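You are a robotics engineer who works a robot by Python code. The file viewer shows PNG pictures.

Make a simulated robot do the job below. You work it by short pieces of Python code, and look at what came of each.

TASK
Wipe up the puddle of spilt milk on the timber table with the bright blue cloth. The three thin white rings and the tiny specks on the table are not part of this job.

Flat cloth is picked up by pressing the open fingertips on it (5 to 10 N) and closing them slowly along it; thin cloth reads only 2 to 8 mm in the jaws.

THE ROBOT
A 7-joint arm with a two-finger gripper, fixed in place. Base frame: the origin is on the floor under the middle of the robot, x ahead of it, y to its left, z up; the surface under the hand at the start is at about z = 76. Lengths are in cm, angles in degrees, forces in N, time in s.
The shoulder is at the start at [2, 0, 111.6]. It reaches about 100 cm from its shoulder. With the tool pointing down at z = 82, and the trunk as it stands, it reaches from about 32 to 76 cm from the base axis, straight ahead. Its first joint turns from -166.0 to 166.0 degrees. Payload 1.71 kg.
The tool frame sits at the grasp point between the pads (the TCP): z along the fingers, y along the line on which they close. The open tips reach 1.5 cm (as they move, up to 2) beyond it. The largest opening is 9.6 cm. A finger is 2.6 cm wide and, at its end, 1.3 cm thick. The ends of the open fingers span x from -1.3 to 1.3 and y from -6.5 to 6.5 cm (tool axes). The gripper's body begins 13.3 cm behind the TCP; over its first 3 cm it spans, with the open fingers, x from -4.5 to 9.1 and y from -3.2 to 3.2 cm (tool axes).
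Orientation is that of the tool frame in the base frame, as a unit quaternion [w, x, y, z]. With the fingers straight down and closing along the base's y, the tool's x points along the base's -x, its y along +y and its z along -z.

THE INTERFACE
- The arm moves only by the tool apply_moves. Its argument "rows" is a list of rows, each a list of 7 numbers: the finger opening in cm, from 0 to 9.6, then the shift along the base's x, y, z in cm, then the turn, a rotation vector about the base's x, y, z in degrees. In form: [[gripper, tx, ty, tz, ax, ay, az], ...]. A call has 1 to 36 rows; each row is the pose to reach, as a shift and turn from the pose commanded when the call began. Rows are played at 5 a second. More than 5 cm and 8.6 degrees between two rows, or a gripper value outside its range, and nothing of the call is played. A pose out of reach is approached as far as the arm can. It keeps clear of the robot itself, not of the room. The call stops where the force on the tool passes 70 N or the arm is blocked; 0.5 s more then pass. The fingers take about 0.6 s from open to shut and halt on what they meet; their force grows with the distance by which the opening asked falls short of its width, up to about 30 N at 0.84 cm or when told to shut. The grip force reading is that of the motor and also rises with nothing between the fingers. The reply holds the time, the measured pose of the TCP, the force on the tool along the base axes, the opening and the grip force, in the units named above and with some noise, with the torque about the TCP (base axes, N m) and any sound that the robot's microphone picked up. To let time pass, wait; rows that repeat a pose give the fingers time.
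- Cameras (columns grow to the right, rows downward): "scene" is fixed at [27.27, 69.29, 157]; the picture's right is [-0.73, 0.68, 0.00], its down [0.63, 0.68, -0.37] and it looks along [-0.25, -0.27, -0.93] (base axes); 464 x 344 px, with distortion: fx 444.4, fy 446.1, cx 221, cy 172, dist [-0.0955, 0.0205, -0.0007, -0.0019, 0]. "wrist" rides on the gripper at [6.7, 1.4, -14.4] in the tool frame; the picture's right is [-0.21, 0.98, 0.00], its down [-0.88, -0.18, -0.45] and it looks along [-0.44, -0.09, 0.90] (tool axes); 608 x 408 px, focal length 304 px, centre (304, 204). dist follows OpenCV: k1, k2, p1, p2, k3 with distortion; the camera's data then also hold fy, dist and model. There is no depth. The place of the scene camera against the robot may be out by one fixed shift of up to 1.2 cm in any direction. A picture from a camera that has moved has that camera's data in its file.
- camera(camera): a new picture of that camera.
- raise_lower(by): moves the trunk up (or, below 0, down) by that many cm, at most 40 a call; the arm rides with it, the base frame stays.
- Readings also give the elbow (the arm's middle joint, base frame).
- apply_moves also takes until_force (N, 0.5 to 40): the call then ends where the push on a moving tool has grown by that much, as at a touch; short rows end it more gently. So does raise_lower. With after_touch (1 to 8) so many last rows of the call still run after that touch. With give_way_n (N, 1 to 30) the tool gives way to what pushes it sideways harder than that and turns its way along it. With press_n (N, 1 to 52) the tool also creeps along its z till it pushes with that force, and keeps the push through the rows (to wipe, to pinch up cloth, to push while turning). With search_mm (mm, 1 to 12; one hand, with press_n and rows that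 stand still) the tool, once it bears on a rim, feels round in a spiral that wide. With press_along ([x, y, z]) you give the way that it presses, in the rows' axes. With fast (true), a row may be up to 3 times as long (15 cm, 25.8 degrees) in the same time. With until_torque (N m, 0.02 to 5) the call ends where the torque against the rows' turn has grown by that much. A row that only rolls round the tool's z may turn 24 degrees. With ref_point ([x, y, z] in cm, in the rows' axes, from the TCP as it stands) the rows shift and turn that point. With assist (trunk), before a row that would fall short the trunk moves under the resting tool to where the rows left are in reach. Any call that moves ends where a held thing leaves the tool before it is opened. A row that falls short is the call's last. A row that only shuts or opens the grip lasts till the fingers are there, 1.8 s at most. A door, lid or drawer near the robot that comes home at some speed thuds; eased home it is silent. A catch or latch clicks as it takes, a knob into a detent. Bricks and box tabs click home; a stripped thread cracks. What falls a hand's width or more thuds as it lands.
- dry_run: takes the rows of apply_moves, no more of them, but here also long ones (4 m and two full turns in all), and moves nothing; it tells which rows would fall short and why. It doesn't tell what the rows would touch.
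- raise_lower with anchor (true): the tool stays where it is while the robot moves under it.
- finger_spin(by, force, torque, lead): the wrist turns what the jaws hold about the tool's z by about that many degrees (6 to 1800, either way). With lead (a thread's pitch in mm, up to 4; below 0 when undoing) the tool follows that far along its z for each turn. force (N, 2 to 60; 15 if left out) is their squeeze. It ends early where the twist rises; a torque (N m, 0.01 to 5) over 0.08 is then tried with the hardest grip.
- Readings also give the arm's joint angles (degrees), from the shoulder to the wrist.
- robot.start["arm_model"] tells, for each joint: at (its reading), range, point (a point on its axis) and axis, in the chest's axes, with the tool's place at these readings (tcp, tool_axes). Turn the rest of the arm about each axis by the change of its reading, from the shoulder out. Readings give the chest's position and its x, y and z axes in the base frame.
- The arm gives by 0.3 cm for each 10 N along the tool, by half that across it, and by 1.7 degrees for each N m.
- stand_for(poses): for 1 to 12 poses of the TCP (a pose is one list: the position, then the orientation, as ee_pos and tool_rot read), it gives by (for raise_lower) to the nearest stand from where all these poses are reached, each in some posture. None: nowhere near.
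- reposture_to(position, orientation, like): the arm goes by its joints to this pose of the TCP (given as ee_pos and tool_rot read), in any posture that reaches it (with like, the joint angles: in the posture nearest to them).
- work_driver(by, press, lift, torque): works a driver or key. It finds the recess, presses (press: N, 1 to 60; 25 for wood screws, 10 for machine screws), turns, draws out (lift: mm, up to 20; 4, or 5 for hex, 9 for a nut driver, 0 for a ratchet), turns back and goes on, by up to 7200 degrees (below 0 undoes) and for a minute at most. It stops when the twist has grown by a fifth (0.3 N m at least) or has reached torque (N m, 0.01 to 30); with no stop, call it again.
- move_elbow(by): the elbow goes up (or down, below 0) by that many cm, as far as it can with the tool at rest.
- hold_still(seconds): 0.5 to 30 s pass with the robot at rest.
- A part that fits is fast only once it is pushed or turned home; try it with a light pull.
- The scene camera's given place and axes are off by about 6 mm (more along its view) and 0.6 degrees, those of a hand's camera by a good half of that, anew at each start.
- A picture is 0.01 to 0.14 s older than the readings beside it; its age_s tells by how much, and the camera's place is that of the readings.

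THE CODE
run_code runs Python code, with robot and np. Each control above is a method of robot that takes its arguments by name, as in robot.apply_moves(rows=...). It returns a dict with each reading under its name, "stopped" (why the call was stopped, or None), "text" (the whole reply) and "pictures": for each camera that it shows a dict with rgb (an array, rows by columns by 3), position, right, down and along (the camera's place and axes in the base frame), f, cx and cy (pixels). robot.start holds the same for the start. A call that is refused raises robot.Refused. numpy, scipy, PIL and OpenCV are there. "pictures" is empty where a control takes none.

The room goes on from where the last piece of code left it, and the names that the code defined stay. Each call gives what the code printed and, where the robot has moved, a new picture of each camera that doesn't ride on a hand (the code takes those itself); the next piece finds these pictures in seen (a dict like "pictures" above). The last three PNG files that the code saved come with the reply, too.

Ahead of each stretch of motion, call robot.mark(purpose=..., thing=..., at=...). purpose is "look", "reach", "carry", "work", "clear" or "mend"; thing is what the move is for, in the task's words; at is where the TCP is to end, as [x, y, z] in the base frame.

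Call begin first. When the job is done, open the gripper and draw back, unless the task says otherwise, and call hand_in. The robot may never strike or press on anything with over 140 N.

Request:
begin()

```text
The code runs in /workdir/runs/start0.
time_s: 0.0
ee_pos: [1.29, 56.22, 105.26]
tool_rot: [-0.002, 0.0, 1.0, 0.0]
contact_force: [0.2, 0.0, 1.0]
ft_torque: [0.0, 0.0, -0.01]
gripper_width: 9.59
gripper_force: 0.0
joint angles: [-87.2, 32.3, 8.7, 86.3, -6.3, 61.8, 97.5]
elbow: [2.91, 24.67, 143.45]
trunk travel left (down, up): [-19.5, 19.0]
chest position: [1.83, -0.01, 111.63]
chest axes: [[0.9999, -0.0001, -0.0164], [0.0001, 1.0, -0.0001], [0.0164, 0.0001, 0.9999]]
at 0 s; pictures: scene
```

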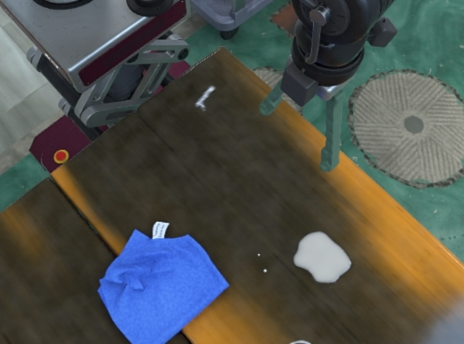

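```python
from PIL import Image
import cv2
print({k:v for k,v in robot.start.items() if k not in('pictures',)})
for c,p in robot.start['pictures'].items():
    print(c,{k:v for k,v in p.items() if k!='rgb'})
s=robot.camera(camera='scene')['pictures']['scene']
w=robot.camera(camera='wrist')['pictures']['wrist']
print({k:v for k,v in w.items() if k!='rgb'})
Image.fromarray(s['rgb']).resize((1392,1032),Image.BICUBIC).save('s.png')
Image.fromarray(w['rgb']).resize((1216,816),Image.BICUBIC).save('w.png')
```

```text
{'stopped': None, 'text': 'time_s: 0.0\nee_pos: [1.29, 56.22, 105.26]\ntool_rot: [-0.002, 0.0, 1.0, 0.0]\ncontact_force: [0.2, 0.0, 1.0]\nft_torque: [0.0, 0.0, -0.01]\ngripper_width: 9.59\ngripper_force: 0.0\njoint angles: [-87.2, 32.3, 8.7, 86.3, -6.3, 61.8, 97.5]\nelbow: [2.91, 24.67, 143.45]\ntrunk travel left (down, up): [-19.5, 19.0]\nchest position: [1.83, -0.01, 111.63]\nchest axes: [[0.9999, -0.0001, -0.0164], [0.0001, 1.0, -0.0001], [0.0164, 0.0001, 0.9999]]', 'time_s': 0.0, 'ee_pos': [1.29, 56.22, 105.26], 'tool_rot': [-0.002, 0.0, 1.0, 0.0], 'contact_force': [0.2, 0.0, 1.0], 'ft_torque': [0.0, 0.0, -0.01], 'gripper_width': 9.59, 'gripper_force': 0.0, 'joint angles': [-87.2, 32.3, 8.7, 86.3, -6.3, 61.8, 97.5], 'elbow': [2.91, 24.67, 143.45], 'trunk travel left (down, up)': [-19.5, 19.0], 'chest position': [1.83, -0.01, 111.63], 'chest axes': [[0.9999, -0.0001, -0.0164], [0.0001, 1.0, -0.0001], [0.0164, 0.0001, 0.9999]], 'arm_model': {'at': [-87.17, 32.33, 8.67, 86.28, -6.25, 61.79, 97.48], 'range': [[-164.0, 164.0], [-84.0, 118.0], [-147.0, 147.0], [2.0, 147.0], [-164.0, 164.0], [-115.0, 115.0], [-172.0, 172.0]], 'point': [[0.45, -0.01, -16.89], [0.17, -0.01, 0.05], [0.32, 6.44, 10.26], [0.29, 24.73, 32.03], [-0.71, 36.02, 30.29], [-2.99, 56.09, 19.41],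 [-2.77, 56.1, 12.41]], 'axis': [[0.0164, 0.0001, -0.9999], [-0.9986, 0.0494, -0.0163], [0.0126, 0.5341, 0.8453], [-0.9949, -0.0783, 0.0643], [-0.0995, 0.8746, -0.4745], [-0.991, -0.1299, -0.0317], [0.0317, 0.0019, -0.9995]], 'slides': [False, False, False, False, False, False, False], 'tcp': [-2.18, 56.14, -6.28], 'tool_axes': [[-0.9995, 0.0002, -0.0317], [0.0002, 1.0, 0.0019], [0.0317, 0.0019, -0.9995]]}}
scene {'position': array([ 27.27,  69.29, 157.  ]), 'right': array([-0.7325,  0.6807,  0.    ]), 'down': array([ 0.633 ,  0.6811, -0.368 ]), 'along': array([-0.2505, -0.2696, -0.9298]), 'f': 444.4, 'cx': 221.0, 'cy': 172.0, 'fy': 446.1, 'dist': array([-0.0955,  0.0205, -0.0007, -0.0019,  0.    ]), 'model': 'radial', 'age_s': 0.106}
wrist {'position': array([ -5.35,  57.5 , 119.6 ]), 'right': array([0.2059, 0.9786, 0.0011]), 'down': array([ 0.8772, -0.1851,  0.443 ]), 'along': array([ 0.4337, -0.0902, -0.8965]), 'f': 304.1, 'cx': 304.0, 'cy': 204.0, 'age_s': 0.092}
{'position': array([ -5.35,  57.5 , 119.6 ]), 'right': array([0.2059, 0.9786, 0.0011]), 'down': array([ 0.8772, -0.1851,  0.443 ]), 'along': array([ 0.4337, -0.0902, -0.8965]), 'f': 304.1, 'cx': 304.0, 'cy': 204.0, 'age_s': 0.092}
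at 0 s; pictures: s.png, w.png
```

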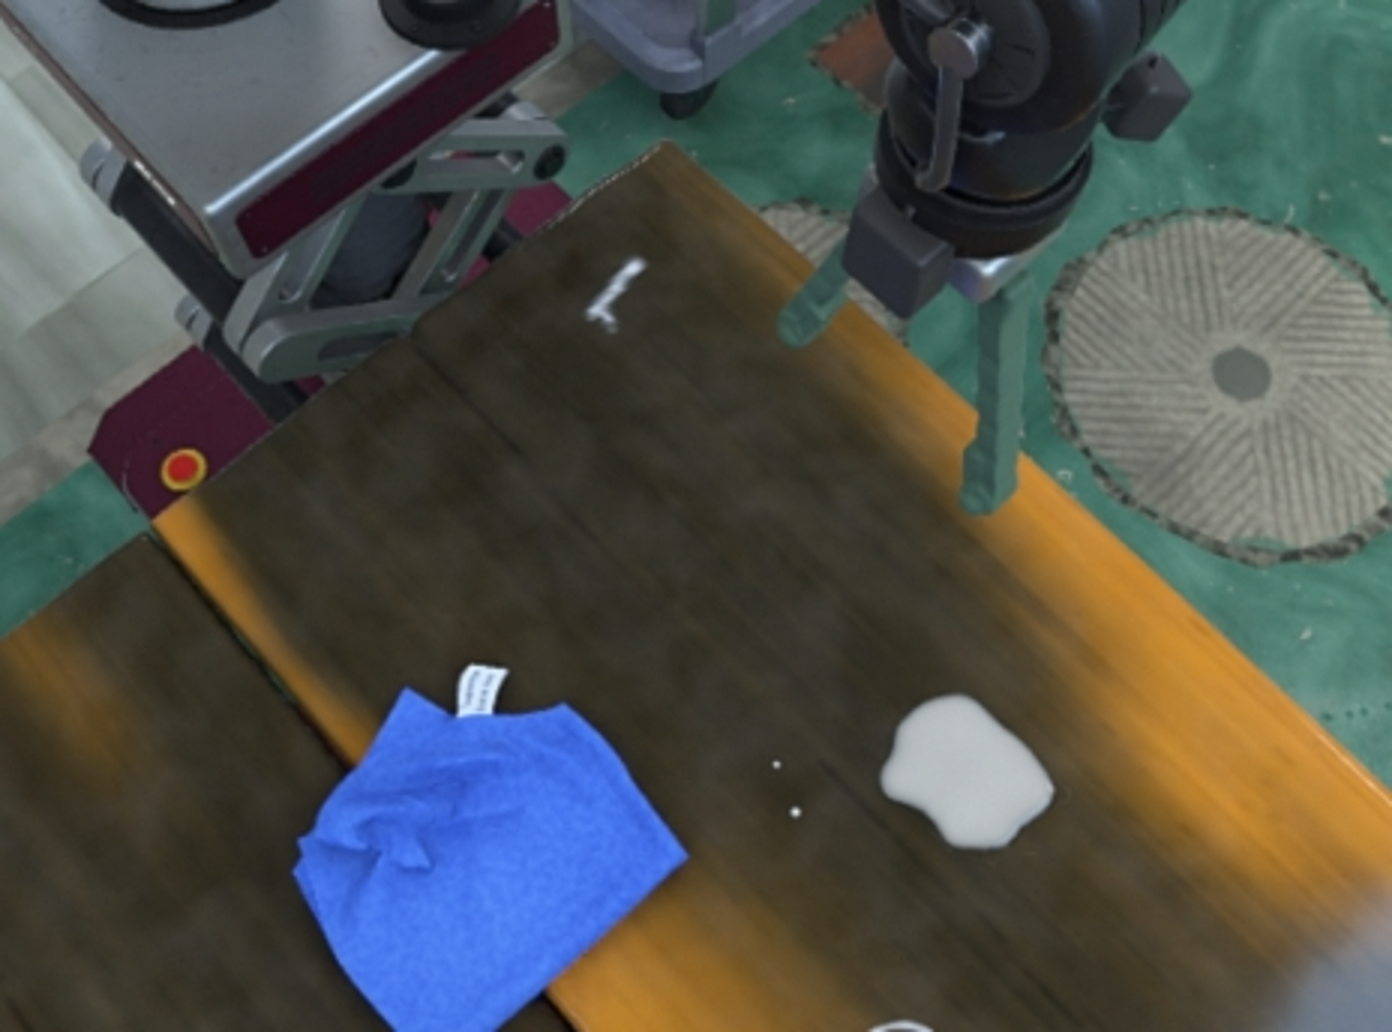

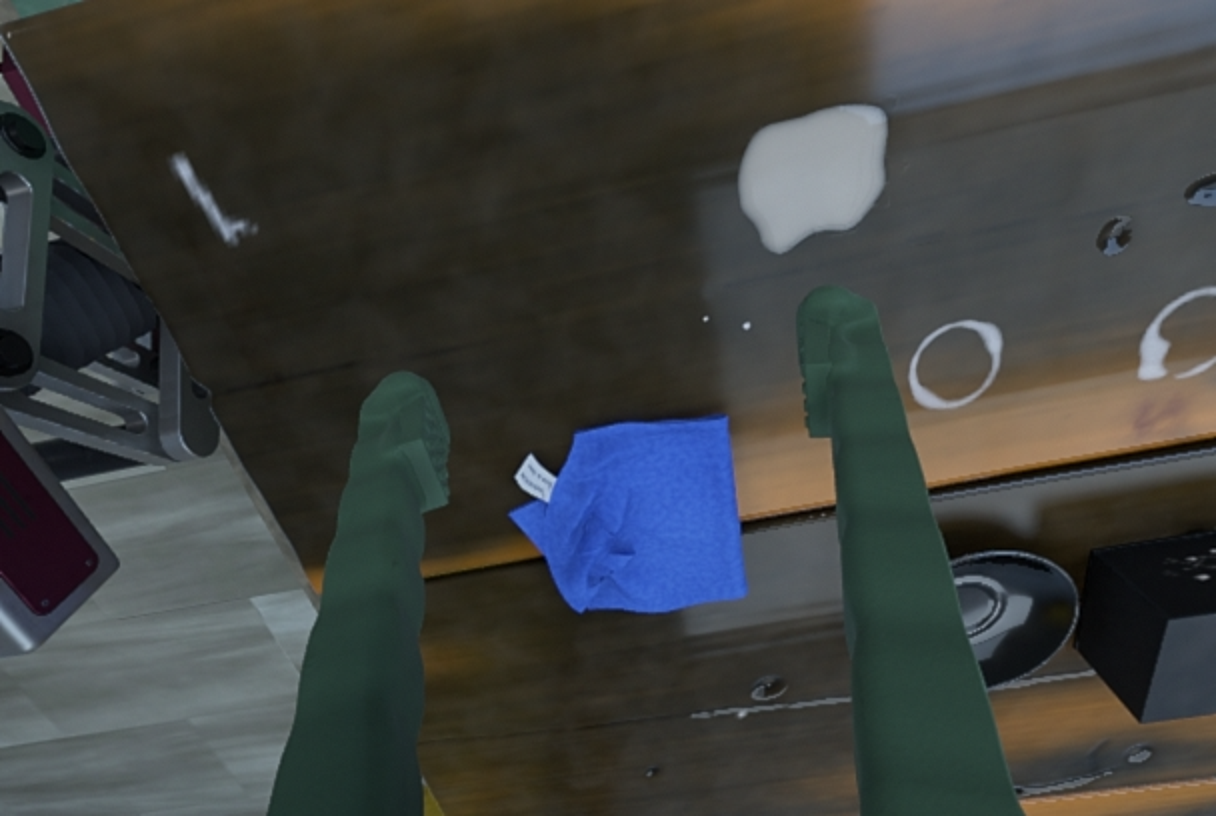

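```python
def ray(p,u,v):
    if 'dist' in p:
        K=np.array([[p['f'],0,p['cx']],[0,p['fy'],p['cy']],[0,0,1]])
        x,y=cv2.undistortPoints(np.array([[[u,v]]],float),K,np.array(p['dist']))[0,0]
    else:
        x=(u-p['cx'])/p['f'];y=(v-p['cy'])/p['f']
    d=np.array(p['along'])+x*np.array(p['right'])+y*np.array(p['down'])
    return np.array(p['position']),d/np.linalg.norm(d)
def onz(p,u,v,z=76):
    o,d=ray(p,u,v);return o+d*(z-o[2])/d[2]
def proj(p,P):
    P=np.asarray(P,float)-np.array(p['position'])
    x=P@np.array(p['right']);y=P@np.array(p['down']);z=P@np.array(p['along'])
    z=np.where(z>1e-3,z,1e-3)
    x=x/z;y=y/z
    if 'dist' in p:
        k1,k2,p1,p2,k3=p['dist'];r=x*x+y*y;c=1+k1*r+k2*r*r
        x,y=x*c+2*p1*x*y+p2*(r+2*x*x),y*c+p1*(r+2*y*y)+2*p2*x*y
    return p['f']*x+p['cx'],p.get('fy',p['f'])*y+p['cy']
def tri(a,b):
    (o1,d1),(o2,d2)=a,b
    t=np.linalg.lstsq(np.c_[d1,-d2],o2-o1,rcond=None)[0]
    A=o1+t[0]*d1;B=o2+t[1]*d2
    return ((A+B)/2).round(2),np.linalg.norm(A-B).round(2)
def ortho(p,z=76,xr=(-20,55),yr=(15,110),k=12,grid=True):
    xs=np.arange(xr[0],xr[1],1/k);ys=np.arange(yr[0],yr[1],1/k)
    X,Y=np.meshgrid(xs,ys,indexing='ij')
    u,v=proj(p,np.stack([X,Y,np.full_like(X,z)],-1))
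    im=cv2.remap(p['rgb'],u.astype('f4'),v.astype('f4'),cv2.INTER_CUBIC)
    if grid:
        for x in range(int(np.ceil(xr[0]/5)*5),xr[1],5):
            r=int((x-xr[0])*k);im[r,::4]=(255,255,0);cv2.putText(im,str(x),(2,r-2),0,0.45,(255,255,0),1)
        for y in range(int(np.ceil(yr[0]/5)*5),yr[1],5):
            c=int((y-yr[0])*k);im[::4,c]=(255,255,0);cv2.putText(im,str(y),(c+2,12),0,0.45,(255,255,0),1)
    return im
for n,a,b in [('speck1',(776,765),(706,319)),('speck2',(796,812),(746,325)),('corner',(688,857),(726,415)),('c2',(406,688),(509,515)),('c3',(566,703),(575,433)),('tc',(667,142),(6,35)),('tag',(508,669),(530,454)),('bump',(427,867),(634,553))]:
    A=ray(s,(a[0]+.5)/3-.5,(a[1]+.5)/3-.5);B=ray(w,(b[0]+.5)/2-.5,(b[1]+.5)/2-.5)
    print(n,tri(A,B))
Image.fromarray(ortho(s)).save('os.png');Image.fromarray(ortho(w)).save('ow.png')
a=Image.fromarray(s['rgb'][210:344,85:245]).resize((960,804),Image.BICUBIC)
b=Image.fromarray(w['rgb'][190:324,240:400]).resize((960,804),Image.BICUBIC)
Image.fromarray(np.hstack([a,b])).save('c.png')
s0,w0=s,w
```

```text
speck1 (array([10.95, 62.08, 73.15]), np.float64(0.09))
speck2 (array([12.1 , 65.09, 73.19]), np.float64(0.01))
corner (array([19.08, 62.5 , 74.44]), np.float64(0.2))
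c2 (array([24.99, 42.38, 74.62]), np.float64(0.76))
c3 (array([18.16, 50.02, 74.34]), np.float64(0.64))
tc (array([-16.29,  22.8 ,  75.3 ]), np.float64(2.14))
tag (array([19.39, 45.78, 74.3 ]), np.float64(0.71))
bump (array([31.09, 52.36, 75.27]), np.float64(0.15))
at 0 s; pictures: os.png, ow.png, c.png
```

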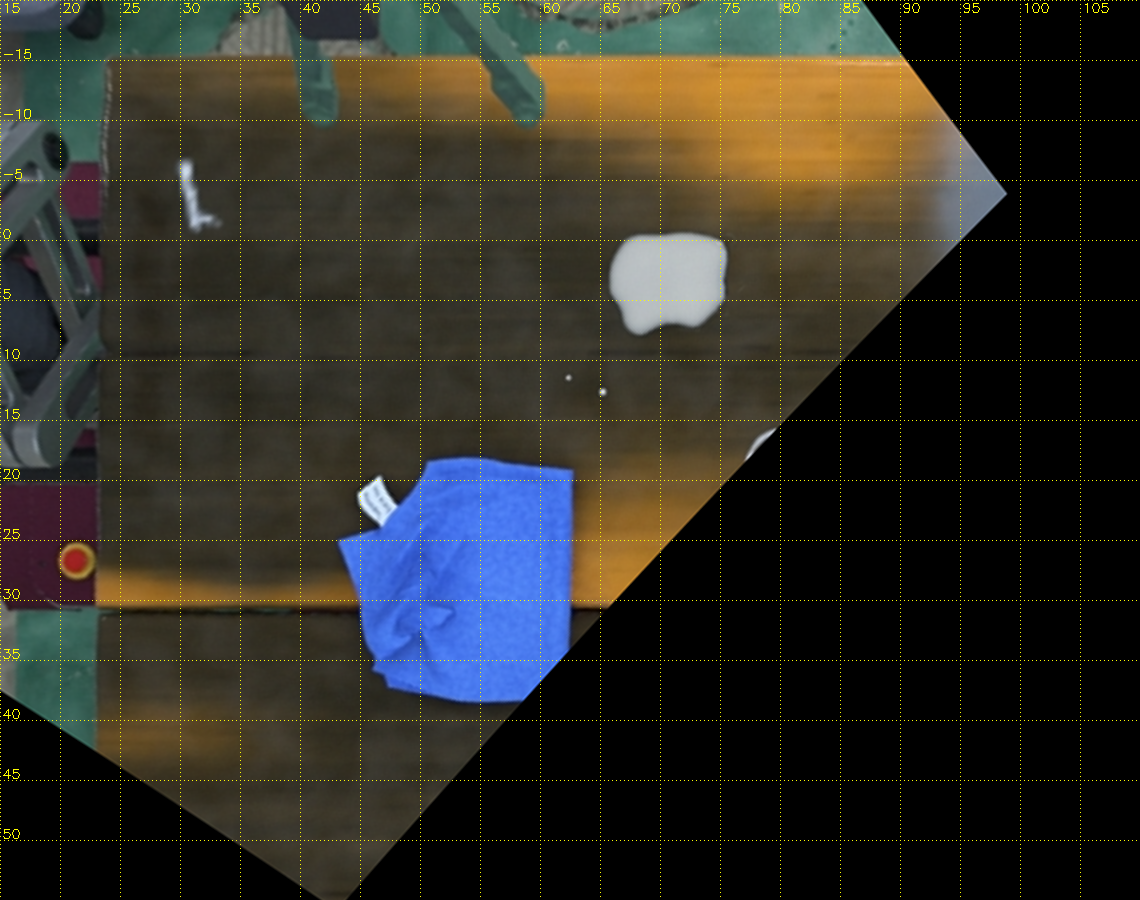

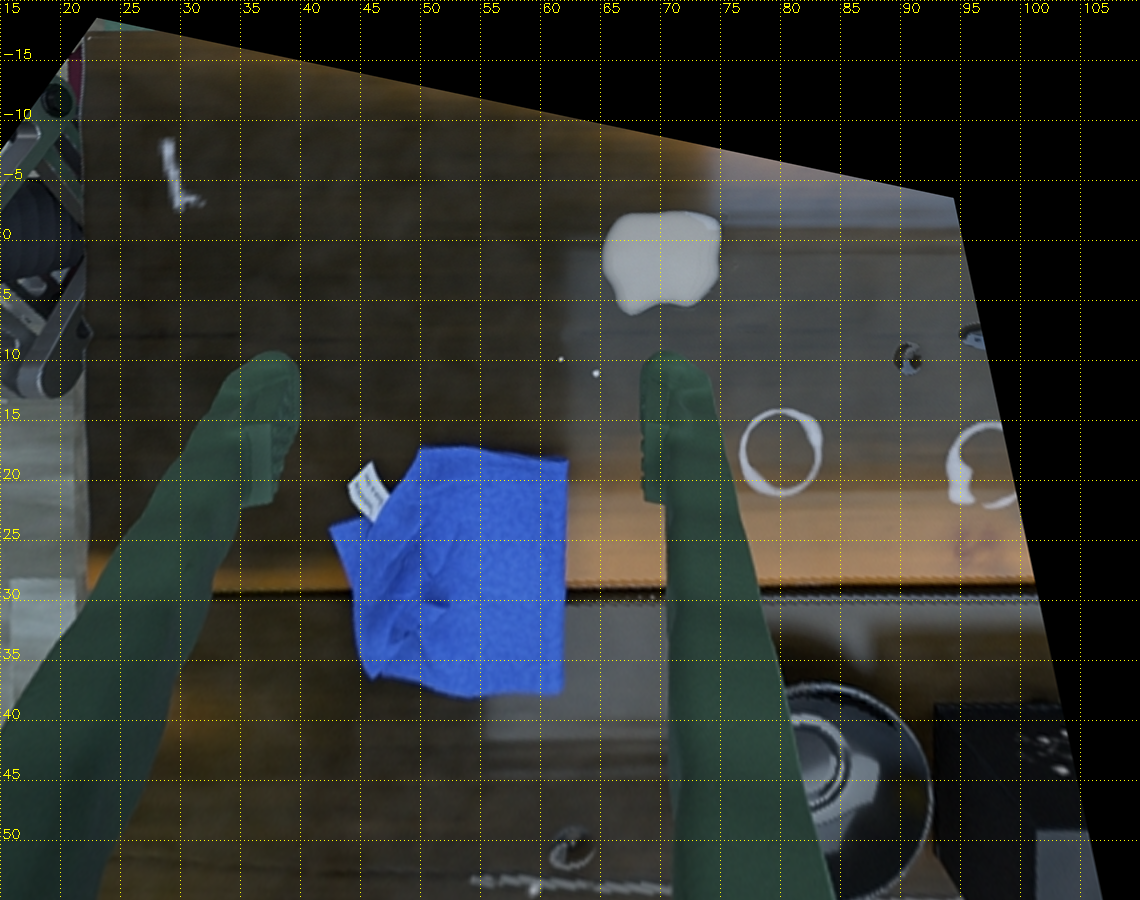

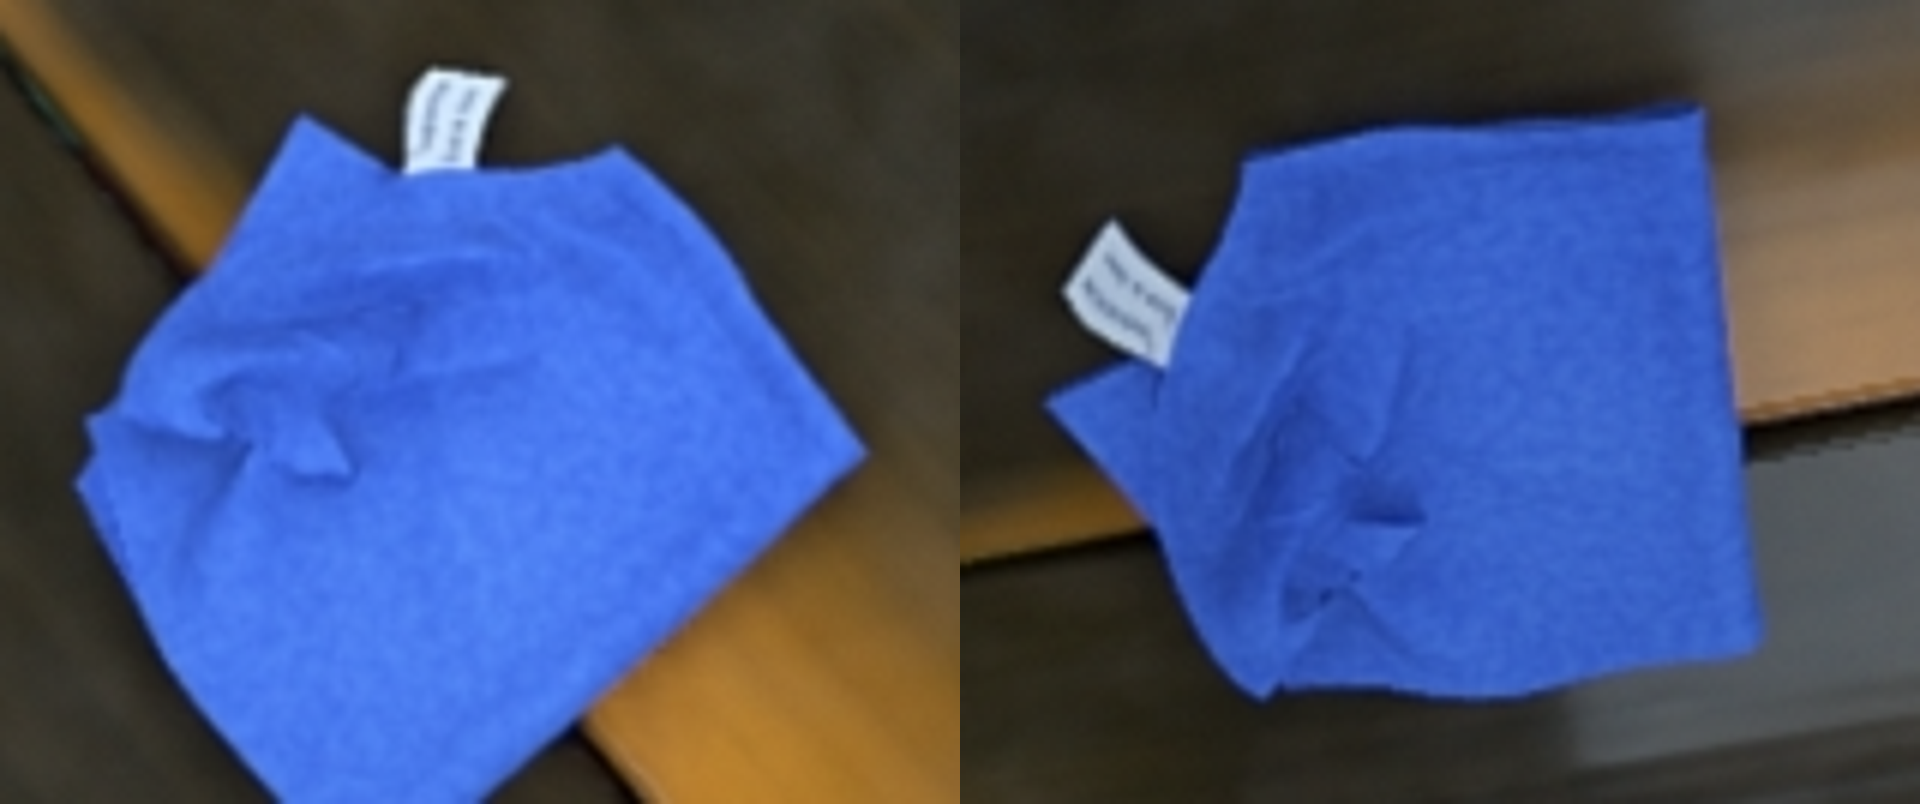

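```python
from scipy.spatial.transform import Rotation as Rt
def show(r):
    print({k:r.get(k) for k in ['time_s','ee_pos','tool_rot','contact_force','ft_torque','gripper_width','gripper_force','joint angles','stopped']})
def line(d,g,n,rot=(0,0,0),g0=None):
    rows=[]
    for i in range(1,n+1):
        t=i/n;e=t*t*(3-2*t)
        gg=g if g0 is None else g0+(g-g0)*e
        rows.append([float(gg),*(np.array(d,float)*e).tolist(),*(np.array(rot,float)*e).tolist()])
    return rows
def pics(z=75.5,**k):
    s=robot.camera(camera='scene')['pictures']['scene'];w=robot.camera(camera='wrist')['pictures']['wrist']
    Image.fromarray(s['rgb']).resize((1392,1032),Image.BICUBIC).save('s.png')
    Image.fromarray(w['rgb']).resize((1216,816),Image.BICUBIC).save('w.png')
    return s,w
cur=np.array(robot.start['ee_pos'])
tgt=np.array([26.8,54.0,87.0])
robot.mark(purpose='reach',thing='bright blue cloth',at=[26.8,54.0,77.5])
r=robot.apply_moves(rows=line(tgt-cur,9.6,12));show(r)
s1,w1=pics()
Image.fromarray(ortho(w1,z=76,xr=(5,55),yr=(30,80),k=20)).save('ow.png')
```

```text
{'time_s': 3.5, 'ee_pos': [26.66, 53.86, 87.05], 'tool_rot': [-0.002, 0.0, 1.0, 0.0], 'contact_force': [0.0, 0.3, 0.2], 'ft_torque': [-0.02, -0.01, 0.01], 'gripper_width': 9.59, 'gripper_force': 0.0, 'joint angles': [-63.4, 48.8, 5.5, 88.5, -7.2, 42.6, 72.3], 'stopped': None}
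at 3 s; pictures: scene, s.png, w.png, ow.png
```

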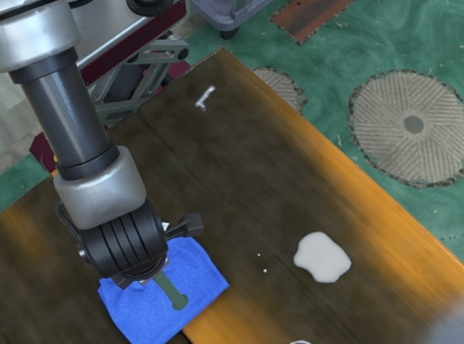

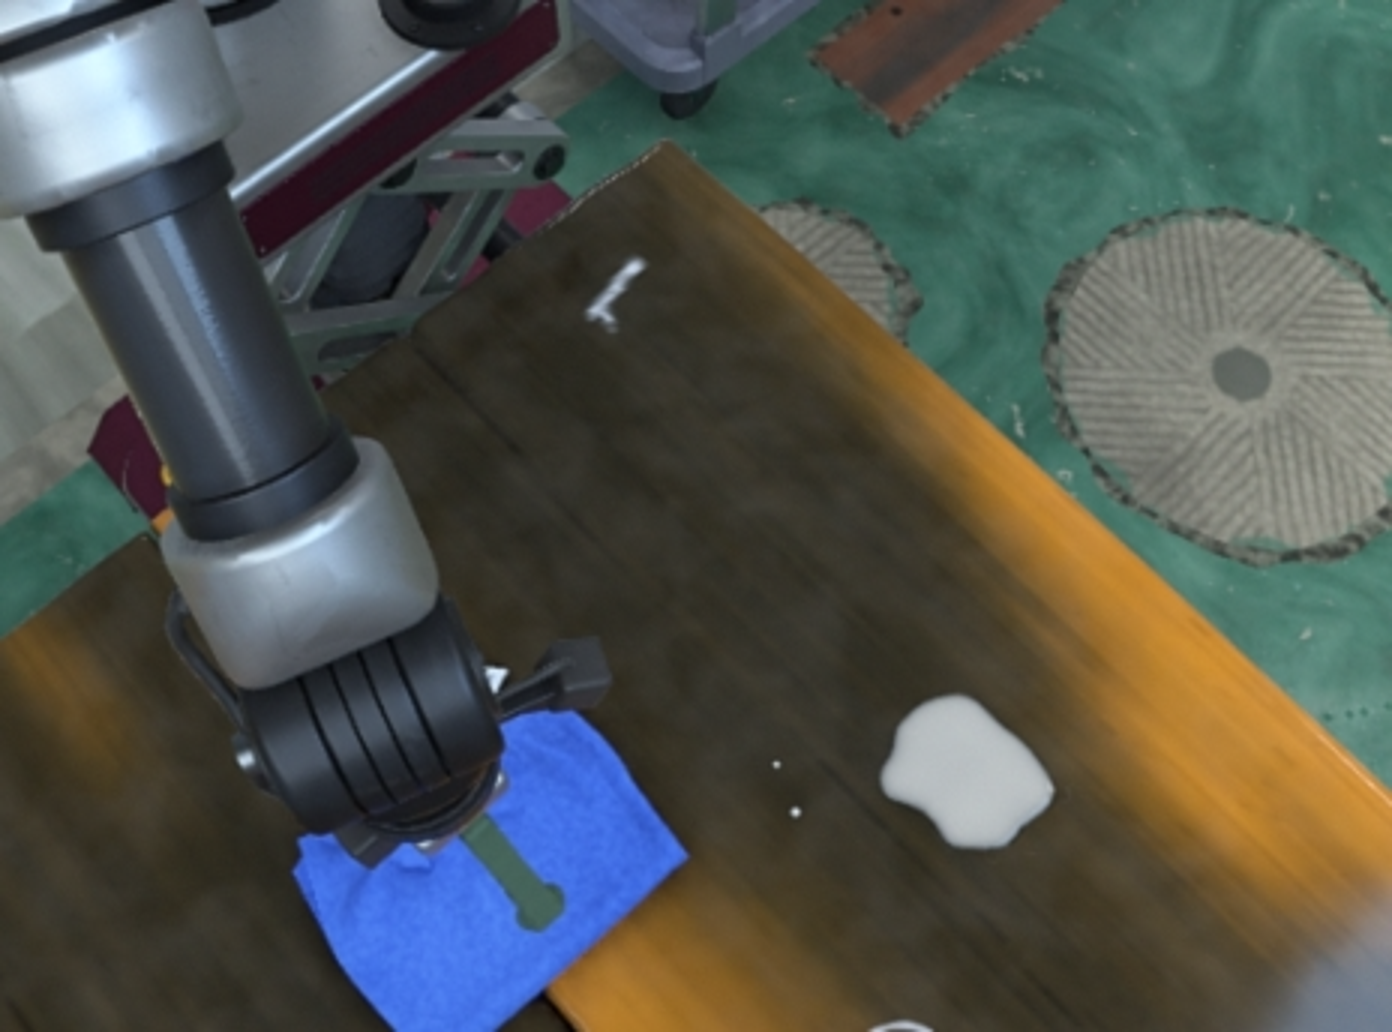

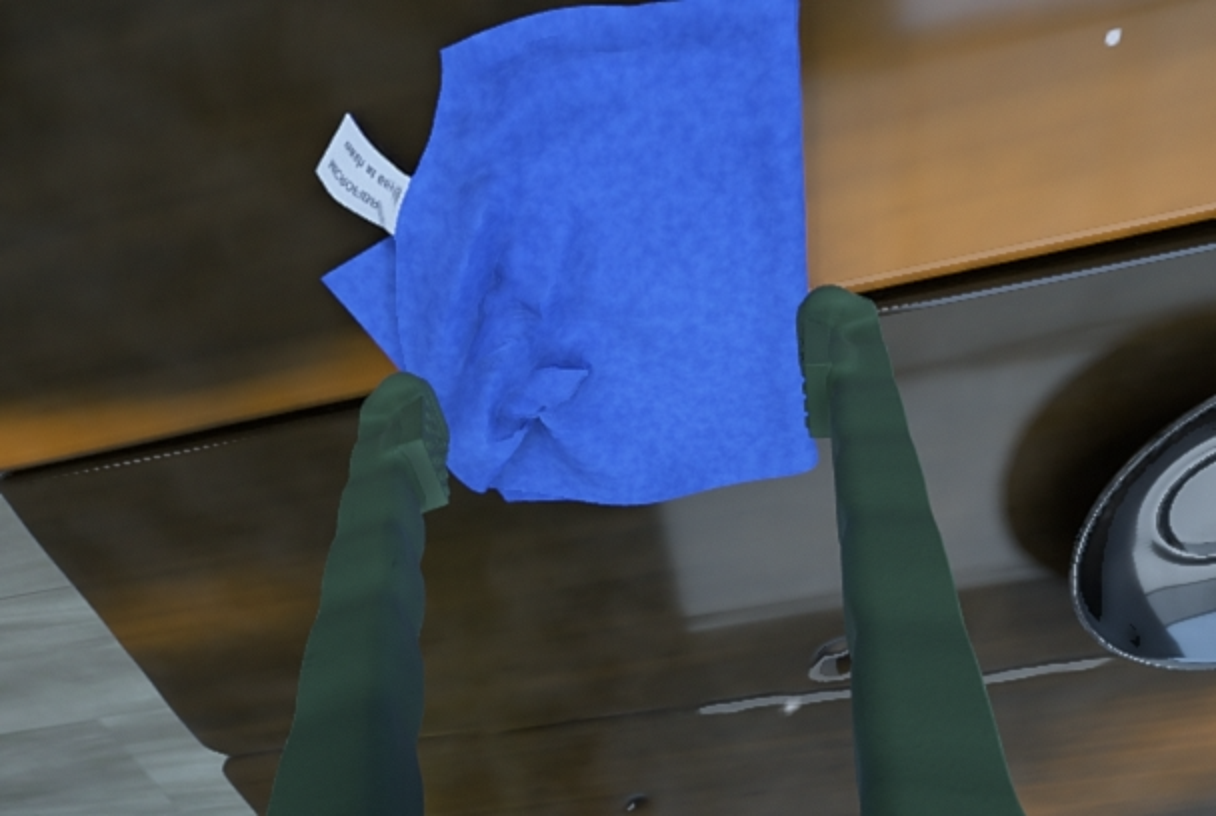

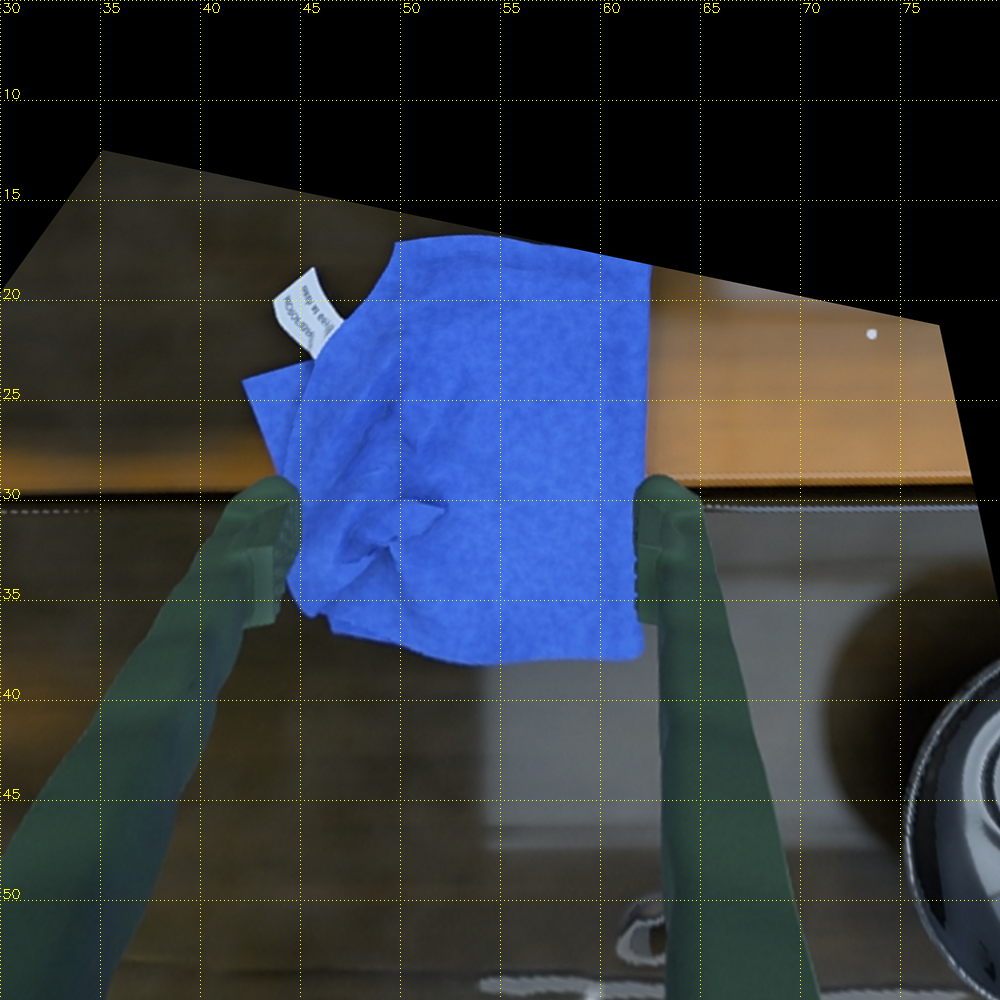

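```python
for n,a,b in [('c2',(321,278),(509,515)),('c3',(442,50),(575,433)),('tag',(348,113),(530,454)),('bump',(588,371),(634,553)),('far',(817,468),(746,596))]:
    A=ray(w1,(a[0]+.5)/2-.5,(a[1]+.5)/2-.5);B=ray(w0,(b[0]+.5)/2-.5,(b[1]+.5)/2-.5)
    print(n,tri(A,B))
robot.mark(purpose='reach',thing='bright blue cloth',at=[26.8,54.0,77.7])
rows=[[9.6,0,0,-z,0,0,0] for z in list(np.arange(0.5,8.1,0.5))+list(np.arange(8.25,11.1,0.25))]
r=robot.apply_moves(rows=rows,until_force=4);show(r);print(r['text'])
s2,w2=pics()
```

```text
c2 (array([23.91, 42.47, 76.43]), np.float64(0.27))
c3 (array([17.17, 49.97, 76.4 ]), np.float64(0.15))
tag (array([18.37, 45.88, 76.33]), np.float64(0.15))
bump (array([30.48, 52.3 , 76.05]), np.float64(0.15))
far (array([37.38, 61.83, 76.52]), np.float64(0.34))
{'time_s': 8.7, 'ee_pos': [26.55, 54.01, 77.9], 'tool_rot': [-0.002, 0.0, 1.0, 0.0], 'contact_force': [0.3, -1.8, 2.1], 'ft_torque': [-0.04, 0.01, -0.03], 'gripper_width': 9.59, 'gripper_force': 0.0, 'joint angles': [-64.4, 58.3, 4.0, 87.0, -7.3, 34.6, 72.6], 'stopped': "stopped in row 24: the force on the tool changed by as much as was asked; the commanded pose now lies on the row's line, as far along as the tool got"}
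time_s: 8.7
ee_pos: [26.55, 54.01, 77.9]
tool_rot: [-0.002, 0.0, 1.0, 0.0]
contact_force: [0.3, -1.8, 2.1]
ft_torque: [-0.04, 0.01, -0.03]
gripper_width: 9.59
gripper_force: 0.0
joint angles: [-64.4, 58.3, 4.0, 87.0, -7.3, 34.6, 72.6]
elbow: [17.62, 32.99, 129.74]
joints allow a turn about the tool's z of: [140.0, -280.0]
trunk travel left (down, up): [-19.5, 19.0]
chest position: [1.85, -0.02, 111.63]
chest axes: [[0.9999, -0.0001, -0.0165], [0.0001, 1.0, 0.0], [0.0165, 0.0, 0.9999]]
stopped in row 24: the force on the tool changed by as much as was asked; the commanded pose now lies on the row's line, as far along as the tool got
at 9 s; pictures: scene, s.png, w.png
```

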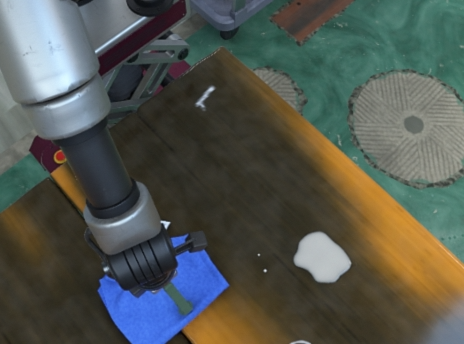

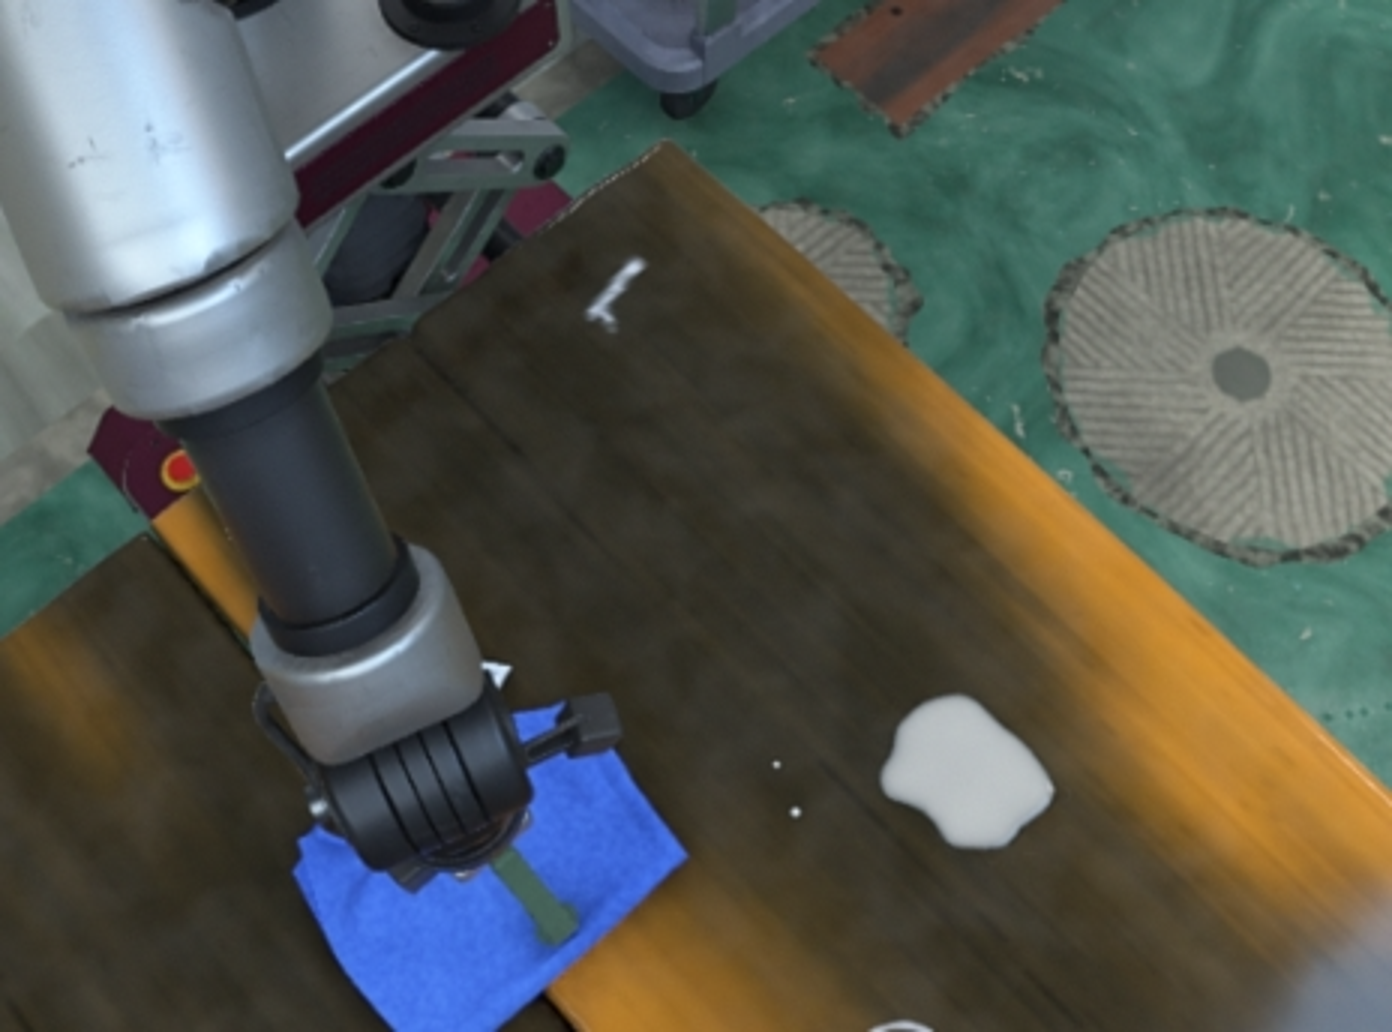

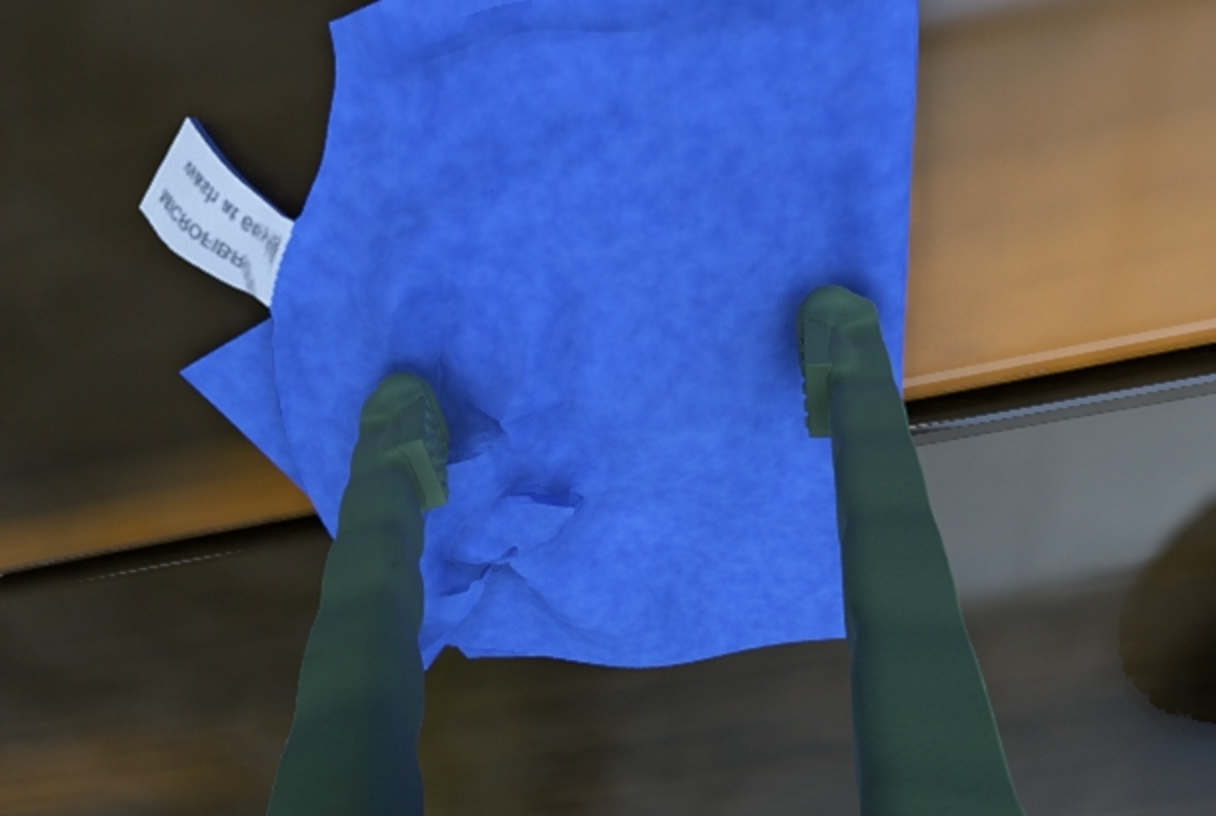

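```python
robot.mark(purpose='reach',thing='bright blue cloth',at=[26.6,54.0,77.8])
rows=[[9.6,0,0,0,0,0,0]]*3+[[float(g),0,0,0,0,0,0] for g in np.linspace(9.1,0,18)]+[[0,0,0,0,0,0,0]]
r=robot.apply_moves(rows=rows,press_n=8);print(r['text'])
s3,w3=pics()
```

```text
time_s: 18.2
ee_pos: [26.58, 54.0, 78.4]
tool_rot: [0.001, 0.001, 1.0, 0.002]
contact_force: [1.1, -0.8, 8.3]
mean force: [0.18, -0.8, 8.51]
ft_torque: [0.01, 0.02, 0.02]
gripper_width: 0.63
gripper_force: 5.9
joint angles: [-64.5, 57.9, 4.0, 87.3, -7.2, 34.5, 72.6]
elbow: [17.18, 32.7, 129.82]
joints allow a turn about the tool's z of: [140.0, -280.0]
trunk travel left (down, up): [-19.5, 19.0]
chest position: [1.84, -0.06, 111.63]
chest axes: [[0.9999, 0.0, -0.0163], [0.0, 1.0, 0.0004], [0.0163, -0.0004, 0.9999]]
at 18 s; pictures: scene, s.png, w.png
```

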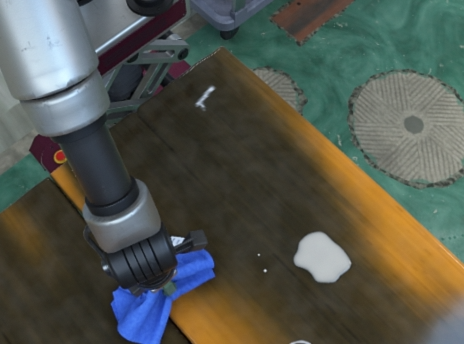

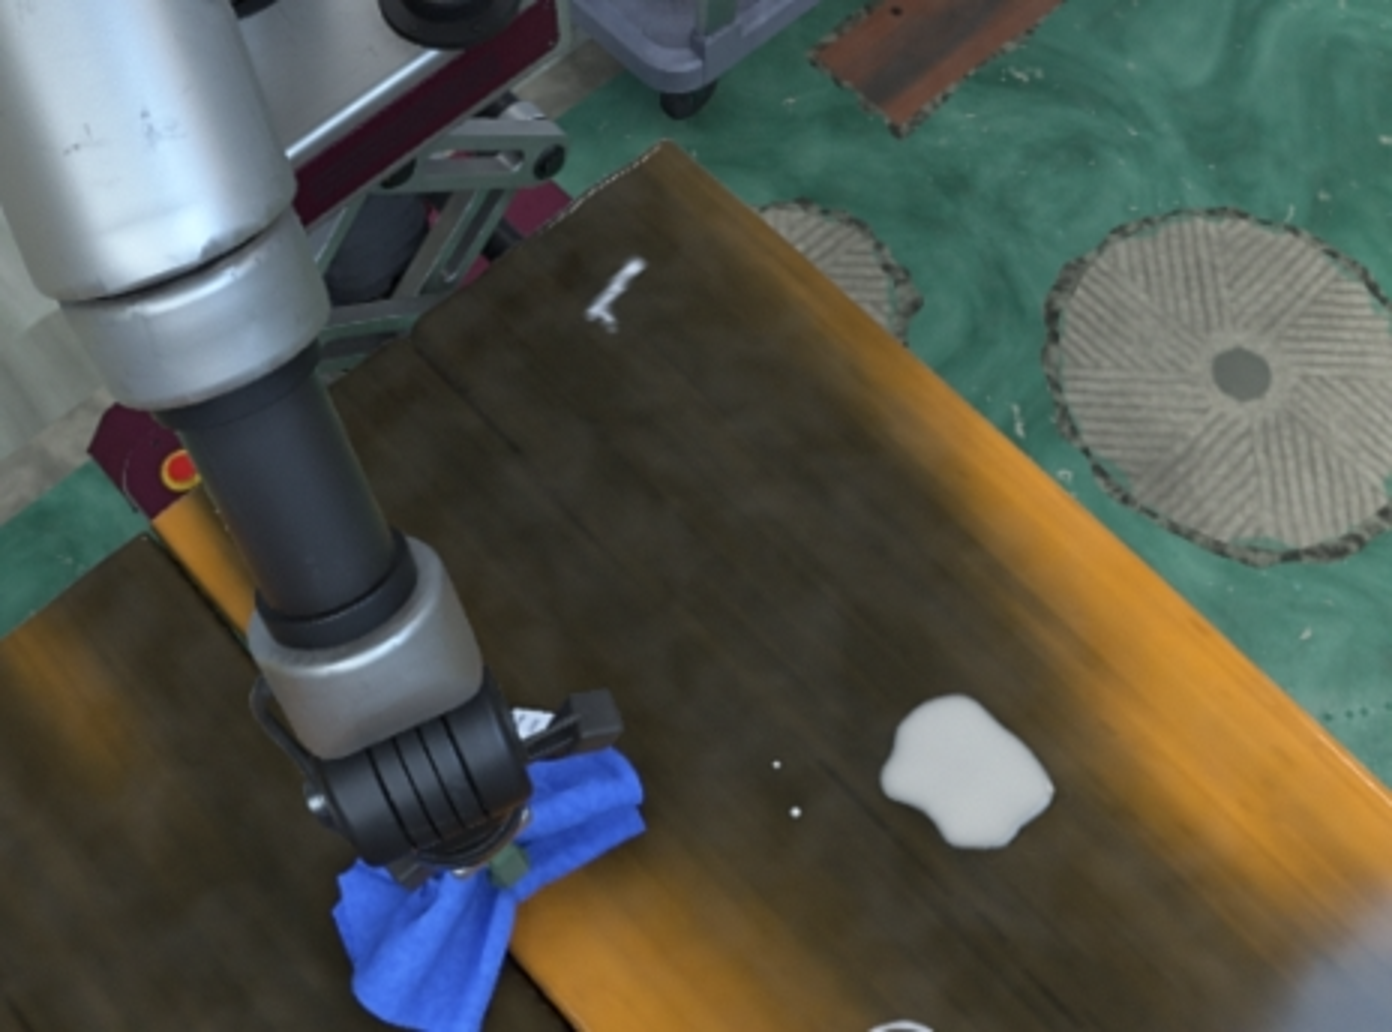

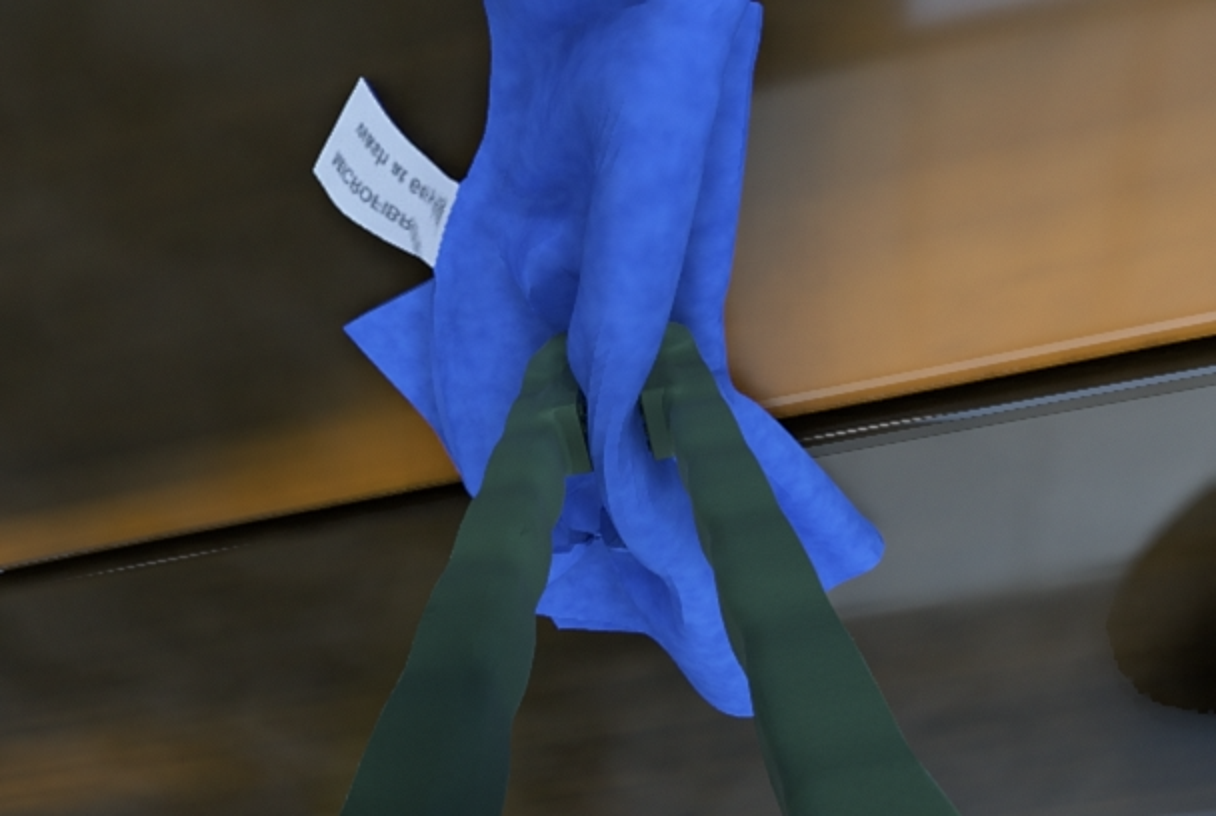

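```python
def quat(yaw):
    q=(Rt.from_euler('z',yaw,degrees=True)*Rt.from_quat([0,1,0,0])).as_quat();return [float(q[3]),*map(float,q[:3])]
for yaw in (0,90,-90):
  for ym in (74,76,78,80):
    r_=robot.stand_for(poses=[[x,y,78.0,*quat(yaw)] for x in (-4,7) for y in (60,ym)]+[[26.6,54,78,*quat(0)]])
    print(yaw,ym,r_['text'])
print(robot.dry_run(rows=[[0,0,0,14,0,0,0],[0,-25,6,14,0,0,90],[0,-25,10,0,0,0,90],[0,-25,16,0,0,0,90],[0,-25,18,0,0,0,90],[0,-25,20,0,0,0,90],[0,-25,24,0,0,0,90]])['text'])
# platform corner
A=ray(s0,(258+.5)/3-.5,(257+.5)/3-.5)
for z in (75,78,80,85): print(z,onz(s0,255/3,275/3,z),onz(s0,572/3,48/3,z),onz(w0,119/2,563/2,z))
# puddle outline
def pud(p,z=76):
    im=ortho(p,z=z,xr=(-10,12),yr=(58,82),k=10,grid=False).astype(int)
    m=(im.min(2)>135)&(np.ptp(im,axis=2)<40)
    n,l,st,c=cv2.connectedComponentsWithStats(m.astype('u1'));i=1+st[1:,4].argmax()
    X,Y=np.nonzero(l==i);return X.min()/10-10,X.max()/10-10,Y.min()/10+58,Y.max()/10+58,len(X)/100
print(pud(w0),pud(s0))
```

```text
0 74 by: None
0 76 by: None
0 78 by: None
0 80 by: None
90 74 by: None
90 76 by: None
90 78 by: None
90 80 by: None
-90 74 by: None
-90 76 by: None
-90 78 by: None
-90 80 by: None
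would fall short: row 7 (row 7: the arm is stretched; short by 4.0 cm and 0.0 degrees; no clear posture reaches the last pose from here; it does with the tool turned by [30.0, 0.0, 0.0] degrees about the base axes; with assist the robot looks for a place from which the rows are in reach)
75 [14.03426704 11.90416154 75.        ] [-16.20165475  12.14772614  75.        ] [22.6048866   4.95809354 75.        ]
78 [14.51850117 14.00364344 78.        ] [-14.61122836  14.23829714  78.        ] [20.72451306  8.4923025  78.        ]
80 [14.84132392 15.40329803 80.        ] [-13.5509441   15.63201113  80.        ] [19.4709307 10.8484418 80.       ]
85 [15.64838081 18.90243453 85.        ] [-10.90023344  19.11629612  85.        ] [16.3369748  16.73879006 85.        ]
(np.float64(-2.3), np.float64(5.699999999999999), np.float64(65.6), np.float64(74.7), 59.27) (np.float64(-0.5), np.float64(7.600000000000001), np.float64(66.0), np.float64(75.4), 62.95)
at 18 s; pictures: scene
```

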